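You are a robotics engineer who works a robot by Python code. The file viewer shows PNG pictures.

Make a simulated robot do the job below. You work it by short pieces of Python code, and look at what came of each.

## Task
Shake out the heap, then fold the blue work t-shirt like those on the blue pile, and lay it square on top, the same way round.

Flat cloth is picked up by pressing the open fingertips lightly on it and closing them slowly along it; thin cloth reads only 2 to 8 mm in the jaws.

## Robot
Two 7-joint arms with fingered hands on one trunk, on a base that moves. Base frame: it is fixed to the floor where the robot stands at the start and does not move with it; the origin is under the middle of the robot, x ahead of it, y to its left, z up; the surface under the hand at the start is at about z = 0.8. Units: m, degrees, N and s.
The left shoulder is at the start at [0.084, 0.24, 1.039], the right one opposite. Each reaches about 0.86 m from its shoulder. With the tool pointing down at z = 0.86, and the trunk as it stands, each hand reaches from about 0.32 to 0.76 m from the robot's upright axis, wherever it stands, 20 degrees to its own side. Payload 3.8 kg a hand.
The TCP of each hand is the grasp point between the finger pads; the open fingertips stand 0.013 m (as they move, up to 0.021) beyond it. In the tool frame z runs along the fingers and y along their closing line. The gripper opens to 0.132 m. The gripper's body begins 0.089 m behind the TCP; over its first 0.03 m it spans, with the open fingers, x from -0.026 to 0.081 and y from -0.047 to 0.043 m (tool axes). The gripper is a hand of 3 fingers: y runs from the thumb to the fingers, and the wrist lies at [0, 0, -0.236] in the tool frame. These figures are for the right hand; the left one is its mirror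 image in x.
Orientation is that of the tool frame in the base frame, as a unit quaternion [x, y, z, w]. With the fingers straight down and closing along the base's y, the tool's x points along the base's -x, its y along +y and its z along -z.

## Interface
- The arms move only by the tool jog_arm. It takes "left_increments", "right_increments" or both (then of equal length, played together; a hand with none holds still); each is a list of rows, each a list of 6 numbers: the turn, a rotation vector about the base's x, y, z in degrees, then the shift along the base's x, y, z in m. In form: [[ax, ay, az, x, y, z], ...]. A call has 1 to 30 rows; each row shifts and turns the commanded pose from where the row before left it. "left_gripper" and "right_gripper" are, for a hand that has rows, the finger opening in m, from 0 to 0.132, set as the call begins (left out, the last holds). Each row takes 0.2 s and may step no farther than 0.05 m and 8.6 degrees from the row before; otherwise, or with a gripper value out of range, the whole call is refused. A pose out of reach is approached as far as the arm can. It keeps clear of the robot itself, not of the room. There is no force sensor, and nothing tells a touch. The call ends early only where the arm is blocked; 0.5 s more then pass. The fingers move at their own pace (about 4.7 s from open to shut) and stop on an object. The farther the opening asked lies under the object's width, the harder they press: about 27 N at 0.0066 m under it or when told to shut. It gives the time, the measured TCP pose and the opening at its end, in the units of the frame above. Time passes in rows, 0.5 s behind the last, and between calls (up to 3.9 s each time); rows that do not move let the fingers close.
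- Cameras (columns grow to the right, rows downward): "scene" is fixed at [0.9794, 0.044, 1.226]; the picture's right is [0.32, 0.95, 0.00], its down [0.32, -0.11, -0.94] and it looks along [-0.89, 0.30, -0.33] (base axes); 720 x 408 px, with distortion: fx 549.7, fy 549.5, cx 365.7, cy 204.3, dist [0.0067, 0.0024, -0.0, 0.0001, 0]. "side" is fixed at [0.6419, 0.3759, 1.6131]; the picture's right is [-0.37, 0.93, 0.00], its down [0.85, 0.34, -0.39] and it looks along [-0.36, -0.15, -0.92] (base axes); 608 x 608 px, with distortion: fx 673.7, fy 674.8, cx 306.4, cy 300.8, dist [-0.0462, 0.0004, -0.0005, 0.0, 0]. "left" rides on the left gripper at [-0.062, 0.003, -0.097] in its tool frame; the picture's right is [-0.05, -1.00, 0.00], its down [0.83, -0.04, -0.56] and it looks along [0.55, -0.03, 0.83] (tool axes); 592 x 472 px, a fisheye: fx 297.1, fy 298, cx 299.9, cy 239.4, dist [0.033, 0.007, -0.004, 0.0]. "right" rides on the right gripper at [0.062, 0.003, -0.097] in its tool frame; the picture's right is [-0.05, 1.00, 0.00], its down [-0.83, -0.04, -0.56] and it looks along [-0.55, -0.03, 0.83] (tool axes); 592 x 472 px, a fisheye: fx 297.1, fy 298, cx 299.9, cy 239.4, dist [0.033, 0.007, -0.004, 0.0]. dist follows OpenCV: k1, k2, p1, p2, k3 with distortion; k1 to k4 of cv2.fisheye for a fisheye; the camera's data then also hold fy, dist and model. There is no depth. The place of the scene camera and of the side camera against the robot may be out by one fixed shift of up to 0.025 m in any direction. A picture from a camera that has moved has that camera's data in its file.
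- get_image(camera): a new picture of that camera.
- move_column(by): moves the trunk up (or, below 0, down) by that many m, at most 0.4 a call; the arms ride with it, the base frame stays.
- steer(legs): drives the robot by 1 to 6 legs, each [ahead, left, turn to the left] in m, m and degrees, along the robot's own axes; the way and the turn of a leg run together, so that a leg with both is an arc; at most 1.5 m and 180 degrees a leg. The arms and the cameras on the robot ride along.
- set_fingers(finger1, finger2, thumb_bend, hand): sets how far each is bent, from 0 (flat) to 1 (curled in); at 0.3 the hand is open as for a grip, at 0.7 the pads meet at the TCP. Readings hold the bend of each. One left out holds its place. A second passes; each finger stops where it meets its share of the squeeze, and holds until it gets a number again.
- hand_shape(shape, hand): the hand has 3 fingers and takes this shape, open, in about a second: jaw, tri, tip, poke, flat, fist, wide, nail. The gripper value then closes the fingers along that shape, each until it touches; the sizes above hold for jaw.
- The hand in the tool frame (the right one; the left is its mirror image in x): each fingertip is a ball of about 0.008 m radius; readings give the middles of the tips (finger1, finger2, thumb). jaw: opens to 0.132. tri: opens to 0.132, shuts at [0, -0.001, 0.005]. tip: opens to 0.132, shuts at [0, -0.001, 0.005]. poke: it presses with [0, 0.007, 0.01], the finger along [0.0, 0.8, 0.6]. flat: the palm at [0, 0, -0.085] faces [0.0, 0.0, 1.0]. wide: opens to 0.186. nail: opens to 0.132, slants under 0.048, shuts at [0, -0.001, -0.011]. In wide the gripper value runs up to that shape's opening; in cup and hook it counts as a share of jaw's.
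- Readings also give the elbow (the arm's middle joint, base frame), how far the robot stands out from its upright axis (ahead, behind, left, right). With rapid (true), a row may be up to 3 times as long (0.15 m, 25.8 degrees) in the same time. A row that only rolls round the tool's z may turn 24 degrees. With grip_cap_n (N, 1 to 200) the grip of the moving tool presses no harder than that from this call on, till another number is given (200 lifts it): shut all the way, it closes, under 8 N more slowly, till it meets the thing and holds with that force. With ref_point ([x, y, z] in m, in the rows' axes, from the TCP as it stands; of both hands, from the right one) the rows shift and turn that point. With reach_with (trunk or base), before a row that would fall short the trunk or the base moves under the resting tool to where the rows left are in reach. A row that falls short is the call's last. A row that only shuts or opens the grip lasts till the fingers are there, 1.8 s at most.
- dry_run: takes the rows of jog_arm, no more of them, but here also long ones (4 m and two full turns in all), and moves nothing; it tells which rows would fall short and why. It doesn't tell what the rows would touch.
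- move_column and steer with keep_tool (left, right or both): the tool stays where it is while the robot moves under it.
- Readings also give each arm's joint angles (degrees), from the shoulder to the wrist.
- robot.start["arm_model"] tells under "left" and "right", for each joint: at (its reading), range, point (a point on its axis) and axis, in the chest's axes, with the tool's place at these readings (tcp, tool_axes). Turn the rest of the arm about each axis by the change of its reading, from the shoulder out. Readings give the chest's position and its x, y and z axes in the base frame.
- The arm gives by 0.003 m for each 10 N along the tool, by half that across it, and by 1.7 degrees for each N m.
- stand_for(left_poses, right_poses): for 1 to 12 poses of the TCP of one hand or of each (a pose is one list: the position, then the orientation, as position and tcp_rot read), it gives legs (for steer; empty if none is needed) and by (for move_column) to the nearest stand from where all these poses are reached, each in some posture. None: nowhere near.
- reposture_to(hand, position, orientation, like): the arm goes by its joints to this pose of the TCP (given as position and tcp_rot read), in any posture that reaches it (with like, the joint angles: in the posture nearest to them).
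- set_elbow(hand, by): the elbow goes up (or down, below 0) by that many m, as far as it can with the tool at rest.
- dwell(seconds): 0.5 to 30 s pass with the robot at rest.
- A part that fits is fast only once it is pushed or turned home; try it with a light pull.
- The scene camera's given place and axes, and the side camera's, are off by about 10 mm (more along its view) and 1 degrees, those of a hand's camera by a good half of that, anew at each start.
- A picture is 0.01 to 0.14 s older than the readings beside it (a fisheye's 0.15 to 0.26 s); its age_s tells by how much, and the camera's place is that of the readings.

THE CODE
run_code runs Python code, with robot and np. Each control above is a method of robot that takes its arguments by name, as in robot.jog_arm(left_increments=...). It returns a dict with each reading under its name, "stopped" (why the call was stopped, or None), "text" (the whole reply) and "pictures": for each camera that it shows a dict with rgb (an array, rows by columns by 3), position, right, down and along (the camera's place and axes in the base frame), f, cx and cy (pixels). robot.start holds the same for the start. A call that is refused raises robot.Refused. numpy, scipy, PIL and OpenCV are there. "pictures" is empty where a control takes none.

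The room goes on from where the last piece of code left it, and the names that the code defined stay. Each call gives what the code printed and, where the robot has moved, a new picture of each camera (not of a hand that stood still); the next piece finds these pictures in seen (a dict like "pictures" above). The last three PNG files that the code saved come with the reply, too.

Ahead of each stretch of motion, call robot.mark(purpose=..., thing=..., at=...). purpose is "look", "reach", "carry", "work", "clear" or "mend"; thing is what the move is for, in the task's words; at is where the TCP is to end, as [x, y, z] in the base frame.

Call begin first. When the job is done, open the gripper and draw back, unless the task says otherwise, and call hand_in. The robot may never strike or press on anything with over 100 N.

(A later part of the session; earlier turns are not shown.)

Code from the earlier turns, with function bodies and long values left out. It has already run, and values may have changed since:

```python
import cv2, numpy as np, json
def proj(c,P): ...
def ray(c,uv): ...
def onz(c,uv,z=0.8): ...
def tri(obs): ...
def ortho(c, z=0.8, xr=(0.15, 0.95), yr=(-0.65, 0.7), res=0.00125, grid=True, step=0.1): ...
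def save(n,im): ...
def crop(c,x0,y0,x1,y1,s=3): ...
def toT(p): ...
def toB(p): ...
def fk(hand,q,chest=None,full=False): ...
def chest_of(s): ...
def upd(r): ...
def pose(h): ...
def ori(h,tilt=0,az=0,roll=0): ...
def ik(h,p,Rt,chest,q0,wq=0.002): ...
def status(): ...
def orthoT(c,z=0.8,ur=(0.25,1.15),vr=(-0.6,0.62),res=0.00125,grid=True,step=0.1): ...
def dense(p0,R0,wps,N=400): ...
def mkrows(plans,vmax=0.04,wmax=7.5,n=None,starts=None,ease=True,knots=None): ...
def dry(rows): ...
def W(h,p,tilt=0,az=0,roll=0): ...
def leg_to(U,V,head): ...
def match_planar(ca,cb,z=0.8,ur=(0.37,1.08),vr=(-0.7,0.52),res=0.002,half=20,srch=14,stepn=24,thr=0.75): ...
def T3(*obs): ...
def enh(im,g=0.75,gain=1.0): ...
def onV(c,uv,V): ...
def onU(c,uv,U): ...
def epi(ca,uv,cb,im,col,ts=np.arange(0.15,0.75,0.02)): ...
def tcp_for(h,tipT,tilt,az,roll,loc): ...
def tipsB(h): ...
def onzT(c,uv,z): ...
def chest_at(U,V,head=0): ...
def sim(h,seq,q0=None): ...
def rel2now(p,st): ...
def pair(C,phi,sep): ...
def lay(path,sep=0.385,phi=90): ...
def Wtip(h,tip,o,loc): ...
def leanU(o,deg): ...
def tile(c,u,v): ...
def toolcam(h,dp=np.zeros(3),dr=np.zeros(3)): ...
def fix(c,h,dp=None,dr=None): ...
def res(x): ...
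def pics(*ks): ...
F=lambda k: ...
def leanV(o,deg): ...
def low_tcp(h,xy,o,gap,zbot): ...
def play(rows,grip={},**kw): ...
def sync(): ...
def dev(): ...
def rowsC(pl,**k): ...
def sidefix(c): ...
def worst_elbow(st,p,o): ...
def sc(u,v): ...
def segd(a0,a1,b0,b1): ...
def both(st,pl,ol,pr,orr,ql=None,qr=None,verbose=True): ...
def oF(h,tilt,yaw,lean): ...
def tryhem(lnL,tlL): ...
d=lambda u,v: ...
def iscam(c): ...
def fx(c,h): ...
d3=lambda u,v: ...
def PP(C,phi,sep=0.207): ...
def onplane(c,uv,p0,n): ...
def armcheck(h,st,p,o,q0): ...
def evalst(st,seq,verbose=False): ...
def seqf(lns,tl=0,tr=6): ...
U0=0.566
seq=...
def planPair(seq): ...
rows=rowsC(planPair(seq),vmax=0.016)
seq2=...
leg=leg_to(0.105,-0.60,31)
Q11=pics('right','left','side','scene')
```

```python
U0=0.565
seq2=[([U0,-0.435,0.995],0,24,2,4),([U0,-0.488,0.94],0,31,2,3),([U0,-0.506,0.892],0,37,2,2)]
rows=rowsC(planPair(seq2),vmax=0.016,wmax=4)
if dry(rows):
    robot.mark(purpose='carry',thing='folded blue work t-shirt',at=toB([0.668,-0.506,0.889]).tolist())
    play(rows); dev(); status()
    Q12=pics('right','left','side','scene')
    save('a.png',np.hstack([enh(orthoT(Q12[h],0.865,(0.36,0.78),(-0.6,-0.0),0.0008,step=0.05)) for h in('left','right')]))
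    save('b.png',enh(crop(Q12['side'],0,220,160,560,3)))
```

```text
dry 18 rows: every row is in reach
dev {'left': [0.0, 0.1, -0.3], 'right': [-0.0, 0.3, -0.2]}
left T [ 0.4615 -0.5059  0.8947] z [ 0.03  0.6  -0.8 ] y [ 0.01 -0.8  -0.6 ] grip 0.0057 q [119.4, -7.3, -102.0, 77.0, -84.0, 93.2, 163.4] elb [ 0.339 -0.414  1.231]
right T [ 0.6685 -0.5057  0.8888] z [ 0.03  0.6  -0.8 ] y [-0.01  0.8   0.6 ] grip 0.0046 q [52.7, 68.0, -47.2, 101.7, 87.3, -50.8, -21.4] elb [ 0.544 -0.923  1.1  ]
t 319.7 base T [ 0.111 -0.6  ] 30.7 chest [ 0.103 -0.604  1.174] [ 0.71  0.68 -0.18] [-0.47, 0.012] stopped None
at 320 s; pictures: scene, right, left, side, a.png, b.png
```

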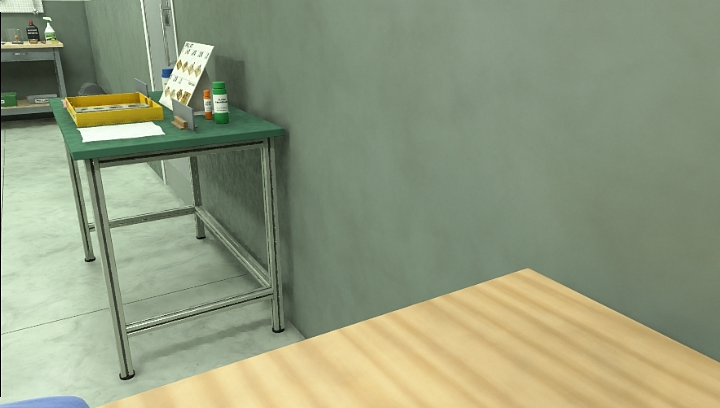

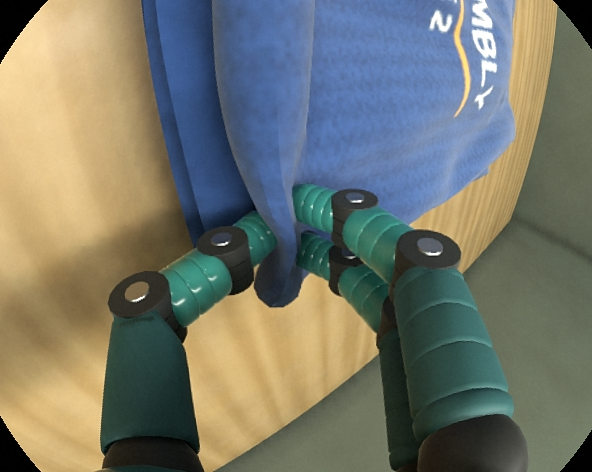

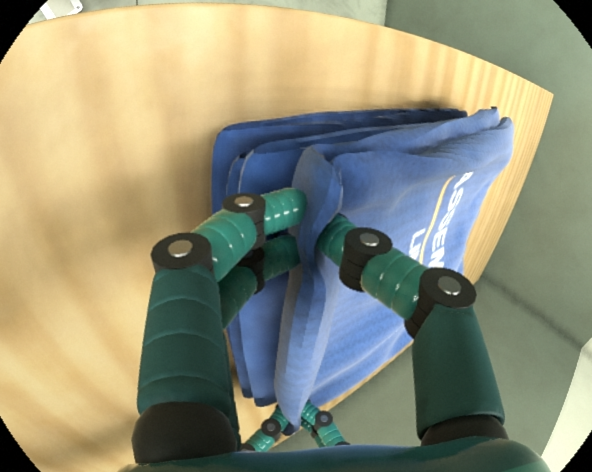

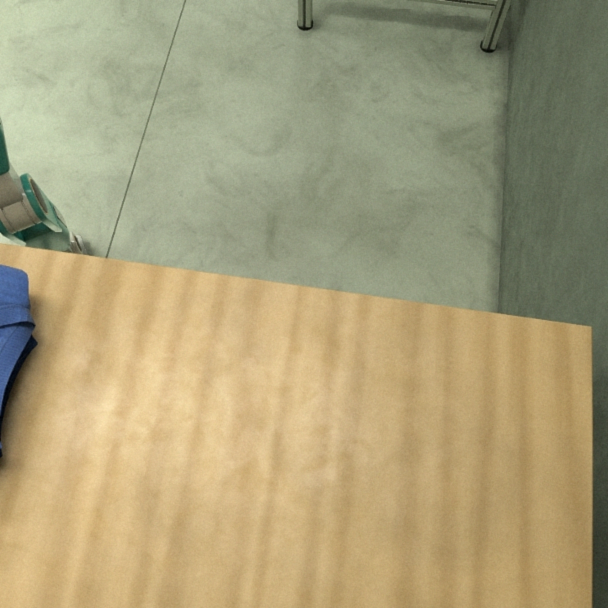

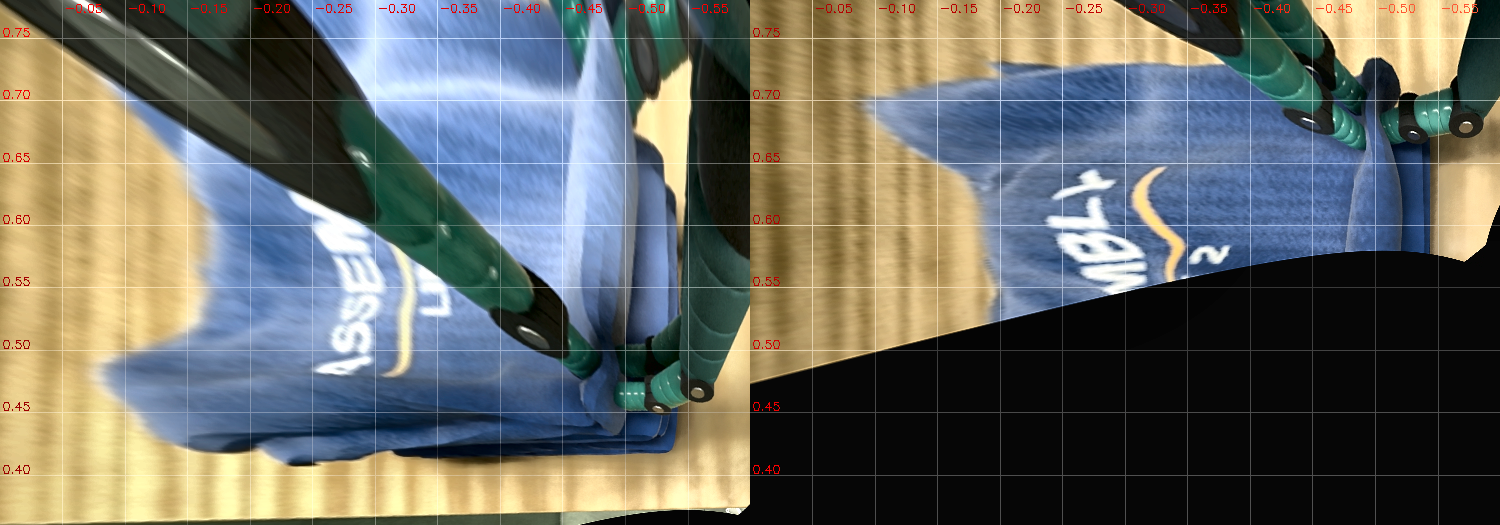

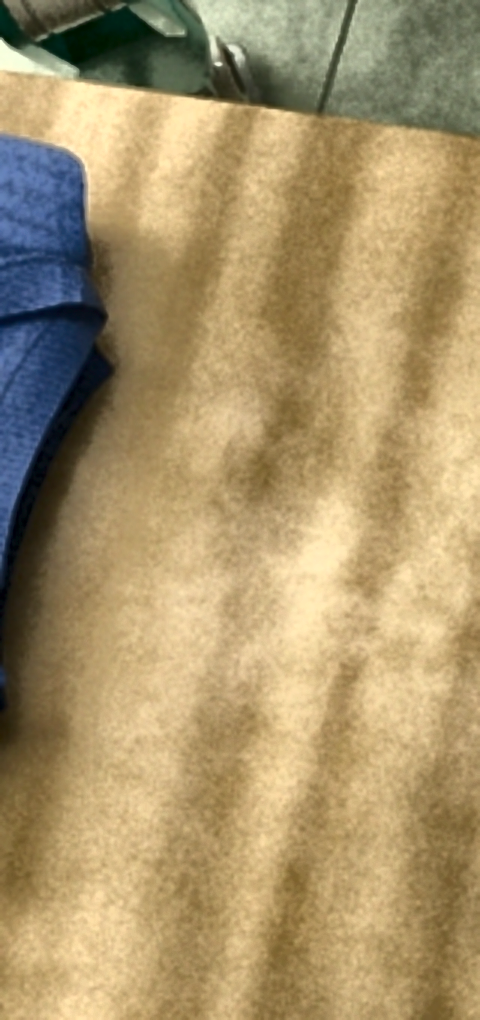

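```python
S=sidefix(Q12['side']); print('near collar',onzT(S,(35,325),0.865).round(3),'pile bottom',onzT(S,(37,345),0.805).round(3),'shoulder',onzT(S,(27,274),0.885).round(3))
rows=rowsC(planPair([([U0,-0.519,0.888],0,38,2,2)]),vmax=0.005,n=4)
robot.mark(purpose='carry',thing='folded blue work t-shirt',at=toB([0.668,-0.519,0.885]).tolist())
seq3=[([U0,-0.545,0.891],0,38,2,2),([U0,-0.575,0.905],0,34,2,2),([U0,-0.565,0.99],0,22,4,4)]
pl=planPair(seq3)
st0={h:v[0] for h,v in planPair([([U0,-0.519,0.888],0,38,2,2)]).items()}
r3=mkrows(pl,starts=st0,vmax=0.02,wmax=4,knots=[3,2.5,4.5])
r3={h:np.vstack([np.zeros((5,6)),v]) for h,v in r3.items()}
if dry({h:np.vstack([rows[h],r3[h]]) for h in rows}):
    play(rows); dev()
    robot.mark(purpose='clear',thing='folded blue work t-shirt',at=toB([0.668,-0.565,0.99]).tolist())
    play(r3,grip={'left':0.045,'right':0.045}); dev(); status()
    Q13=pics('right','left','side','scene')
    save('a.png',np.hstack([enh(orthoT(Q13[h],0.875,(0.36,0.78),(-0.62,-0.02),0.0008,step=0.05)) for h in('left','right')]))
    save('b.png',enh(crop(Q13['side'],0,220,160,560,3)))
```

```text
near collar [ 0.487 -0.146  0.865] pile bottom [ 0.494 -0.165  0.805] shoulder [ 0.431 -0.166  0.885]
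dry 21 rows: every row is in reach
dev {'left': [0.4, 0.7, -0.7], 'right': [0.7, 0.8, 0.3]}
dev {'left': [0.5, -0.4, -0.1], 'right': [0.1, 0.4, -0.1]}
left T [ 0.462  -0.5654  0.9929] z [ 0.07  0.38 -0.92] y [ 0.01 -0.93 -0.38] grip 0.0459 q [126.3, 1.1, -86.3, 82.4, -78.8, 93.1, 162.9] elb [ 0.331 -0.389  1.287]
right T [ 0.6686 -0.5646  0.9869] z [ 0.07  0.38 -0.92] y [-0.01  0.93  0.38] grip 0.0451 q [65.9, 77.4, -45.6, 107.6, 92.3, -73.5, -14.0] elb [ 0.551 -0.934  1.174]
t 325.7 base T [ 0.111 -0.601] 30.7 chest [ 0.104 -0.603  1.173] [ 0.71  0.68 -0.18] [-0.47, 0.012] stopped None
at 326 s; pictures: scene, right, left, side, a.png, b.png
```

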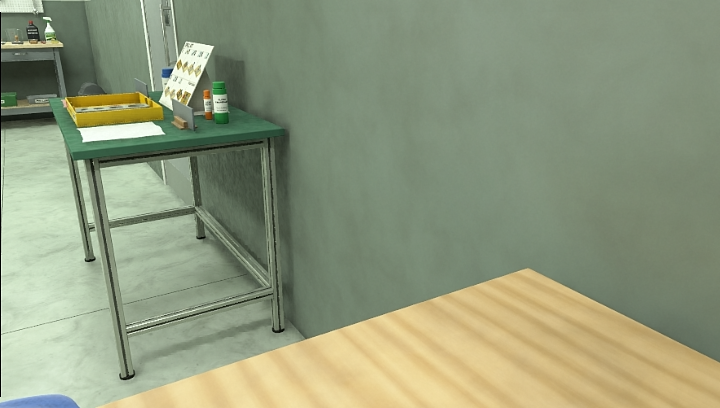

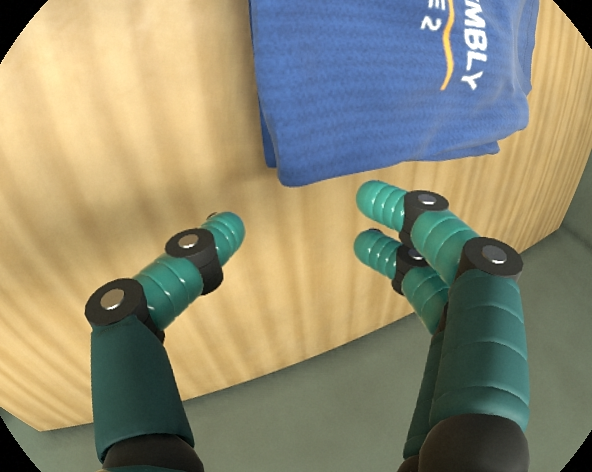

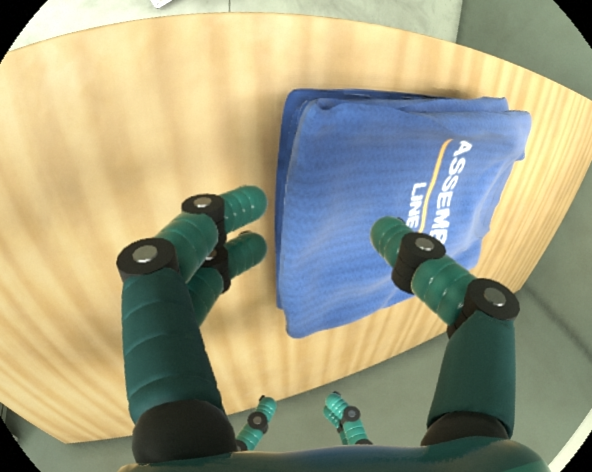

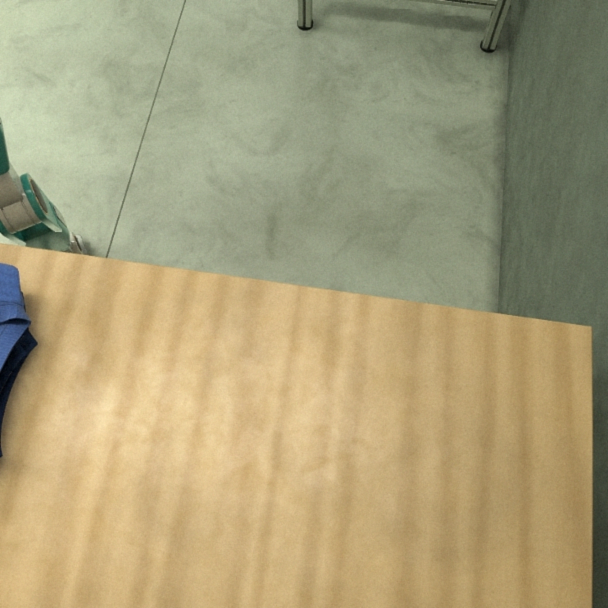

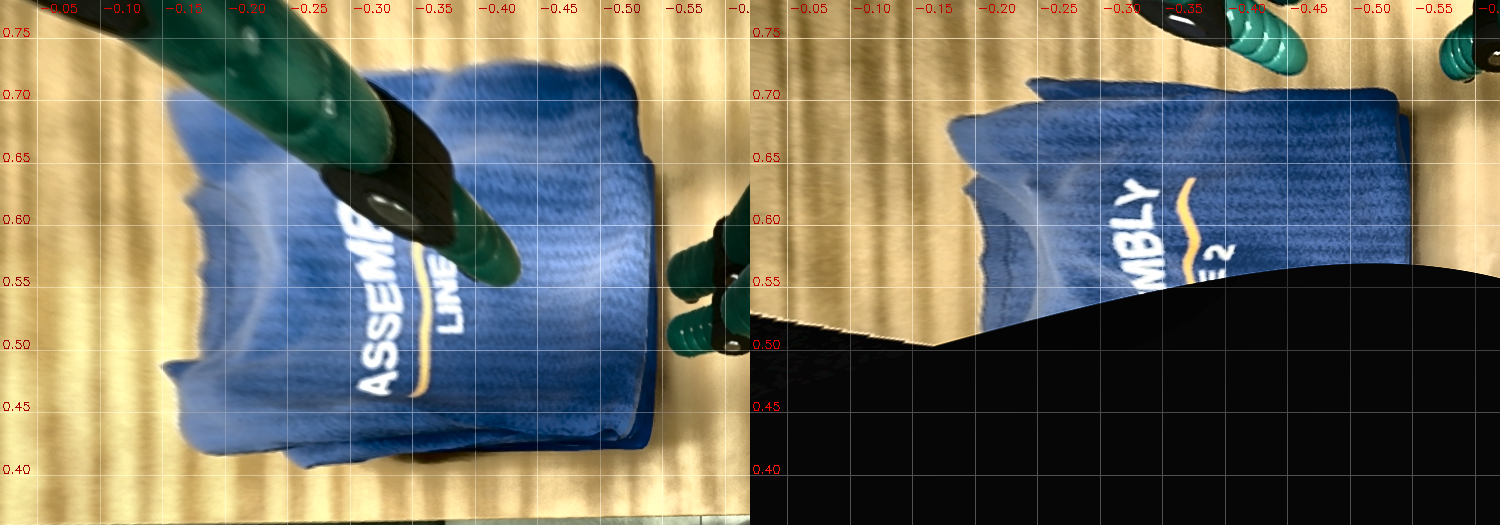

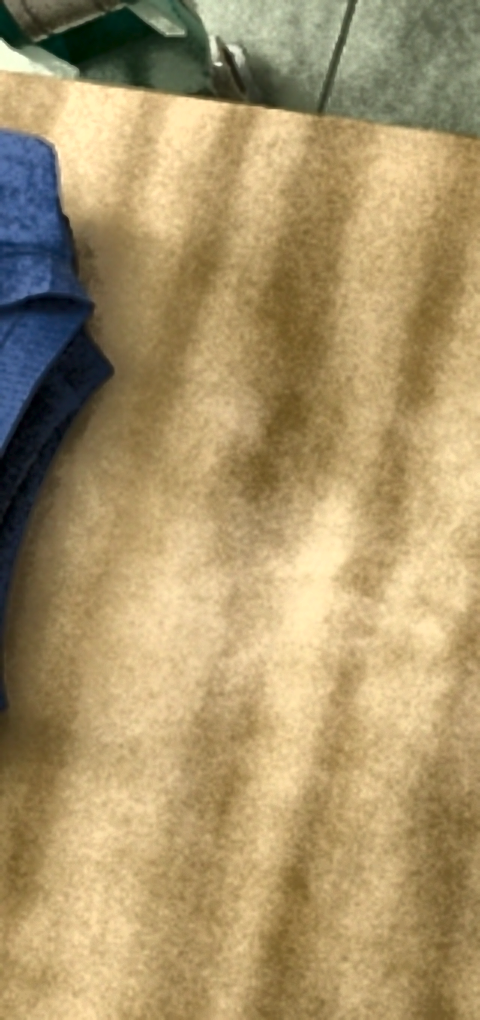

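```python
L=Q13['left'];Rr=Q13['right'];S=sidefix(Q13['side'])
save('a.png',enh(crop(L,250,60,560,360,3.5)))
save('b.png',enh(crop(Rr,230,0,560,210,4)))
print('far fold corner');T3((L,(294,336)),(Rr,(286,184)))
print('near collar pt');T3((L,(522,159)),(S,(31,321)))
print('near shoulder');T3((L,(528,114)),(S,(18,267)))
```

```text
far fold corner
[ 0.6991 -0.5297  0.8867] [0.006 0.006]
near collar pt
[ 0.4882 -0.1492  0.873 ] [0.003 0.003]
near shoulder
[ 0.4198 -0.186   0.8748] [0.0001 0.0001]
at 326 s; pictures: a.png, b.png
```

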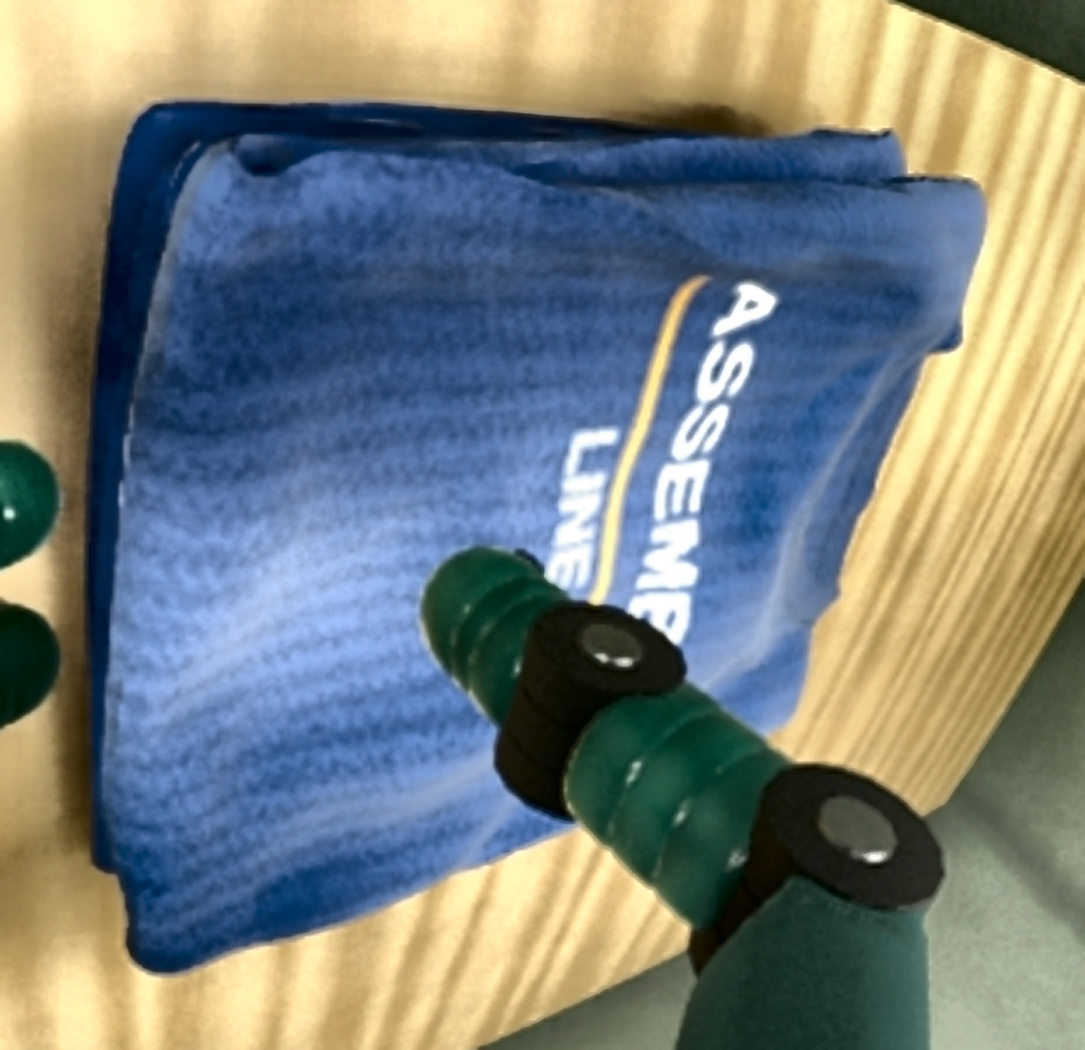

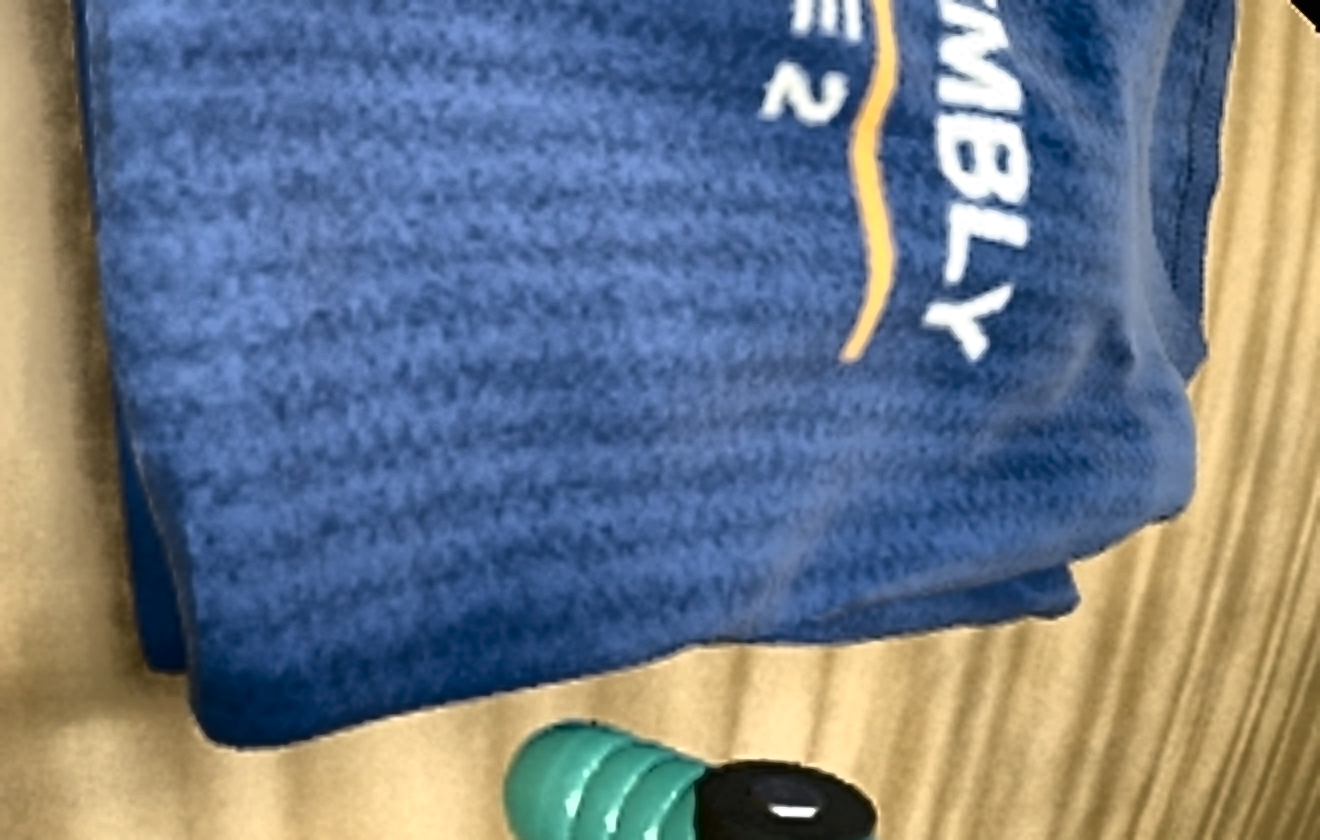

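```python
pl={'left':[(toB([0.43,-0.47,1.12]),ori('left',22,10,150))],'right':[(toB([0.58,-0.74,1.10]),ori('right',22,30,150))]}
rows=rowsC(pl,vmax=0.02,n=13)
if dry(rows):
    robot.mark(purpose='clear',thing='folded blue work t-shirt',at=toB([0.58,-0.74,1.10]).tolist())
    play(rows,grip={'left':0.132,'right':0.132}); status()
    Q14=pics('right','left','side')
    save('a.png',np.hstack([enh(orthoT(Q14[h],0.875,(0.36,0.78),(-0.62,-0.02),0.0008,step=0.05)) for h in('left','right')]))
```

```text
dry 13 rows: every row is in reach
left T [ 0.4307 -0.4699  1.1196] z [ 0.37  0.07 -0.93] y [-0.31 -0.93 -0.19] grip 0.1315 q [124.4, 39.4, -71.8, 118.6, -83.4, 83.8, 147.3] elb [ 0.243 -0.204  1.35 ]
right T [ 0.58   -0.7396  1.1002] z [ 0.32  0.19 -0.93] y [-0.04  0.98  0.19] grip 0.1318 q [64.9, 127.1, -38.5, 137.6, 110.2, -65.7, -19.2] elb [ 0.365 -1.05   1.337]
t 328.9 base T [ 0.111 -0.601] 30.7 chest [ 0.104 -0.603  1.173] [ 0.71  0.68 -0.18] [-0.47, 0.012] stopped None
at 329 s; pictures: scene, right, left, side, a.png
```

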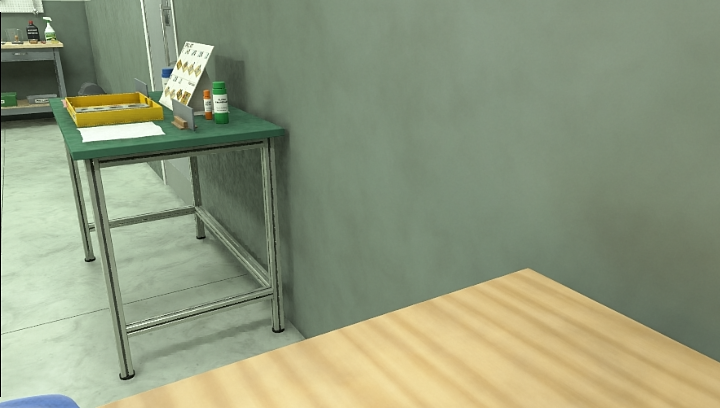

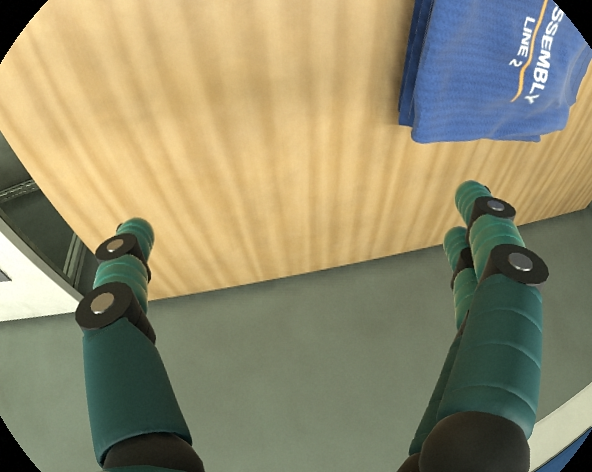

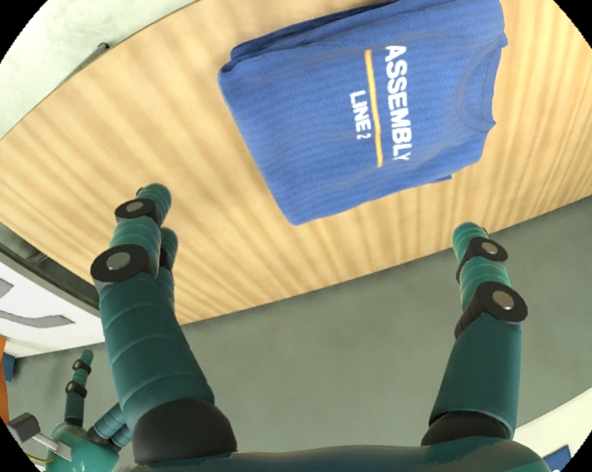

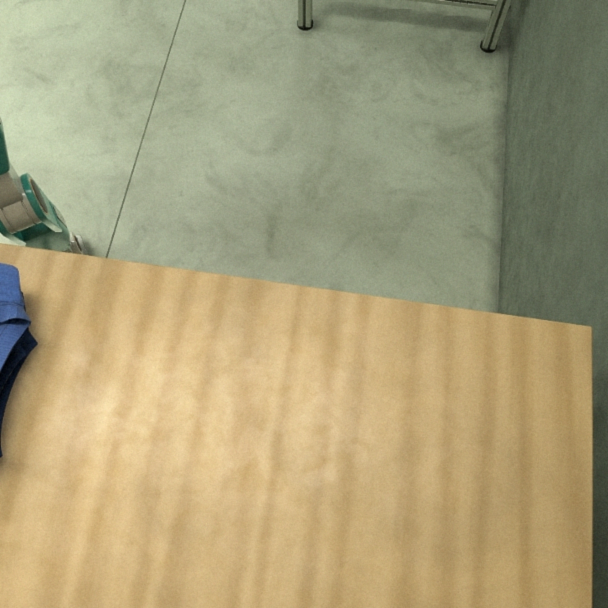

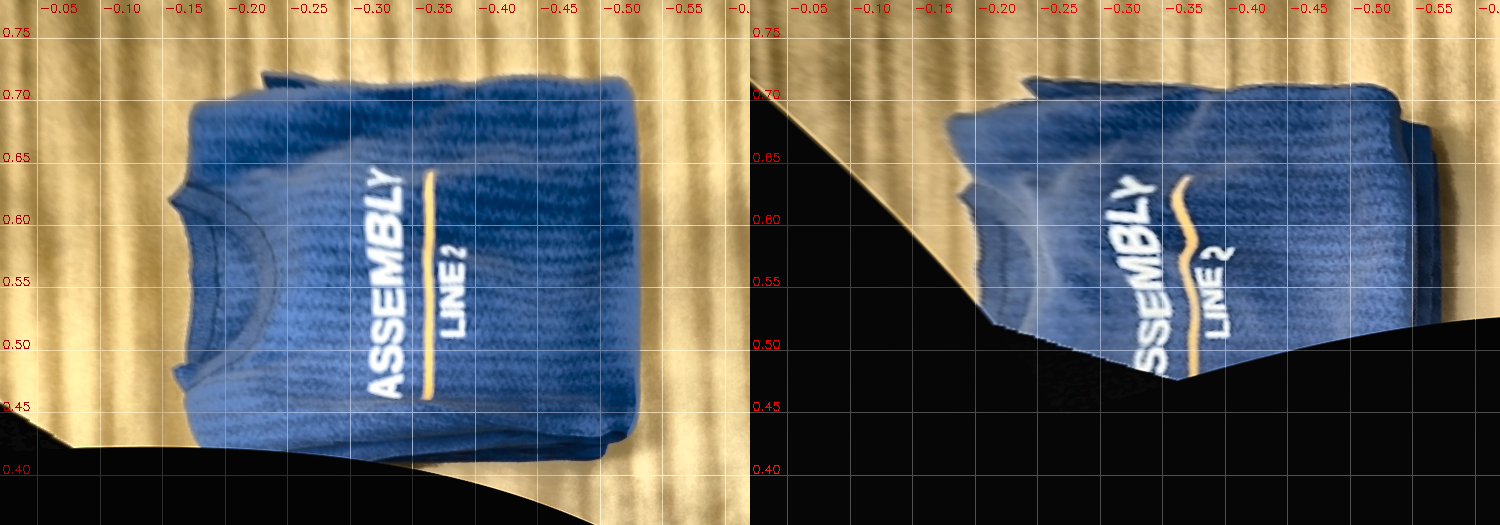

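Request:
hand_in()

```text
Handed in.
```

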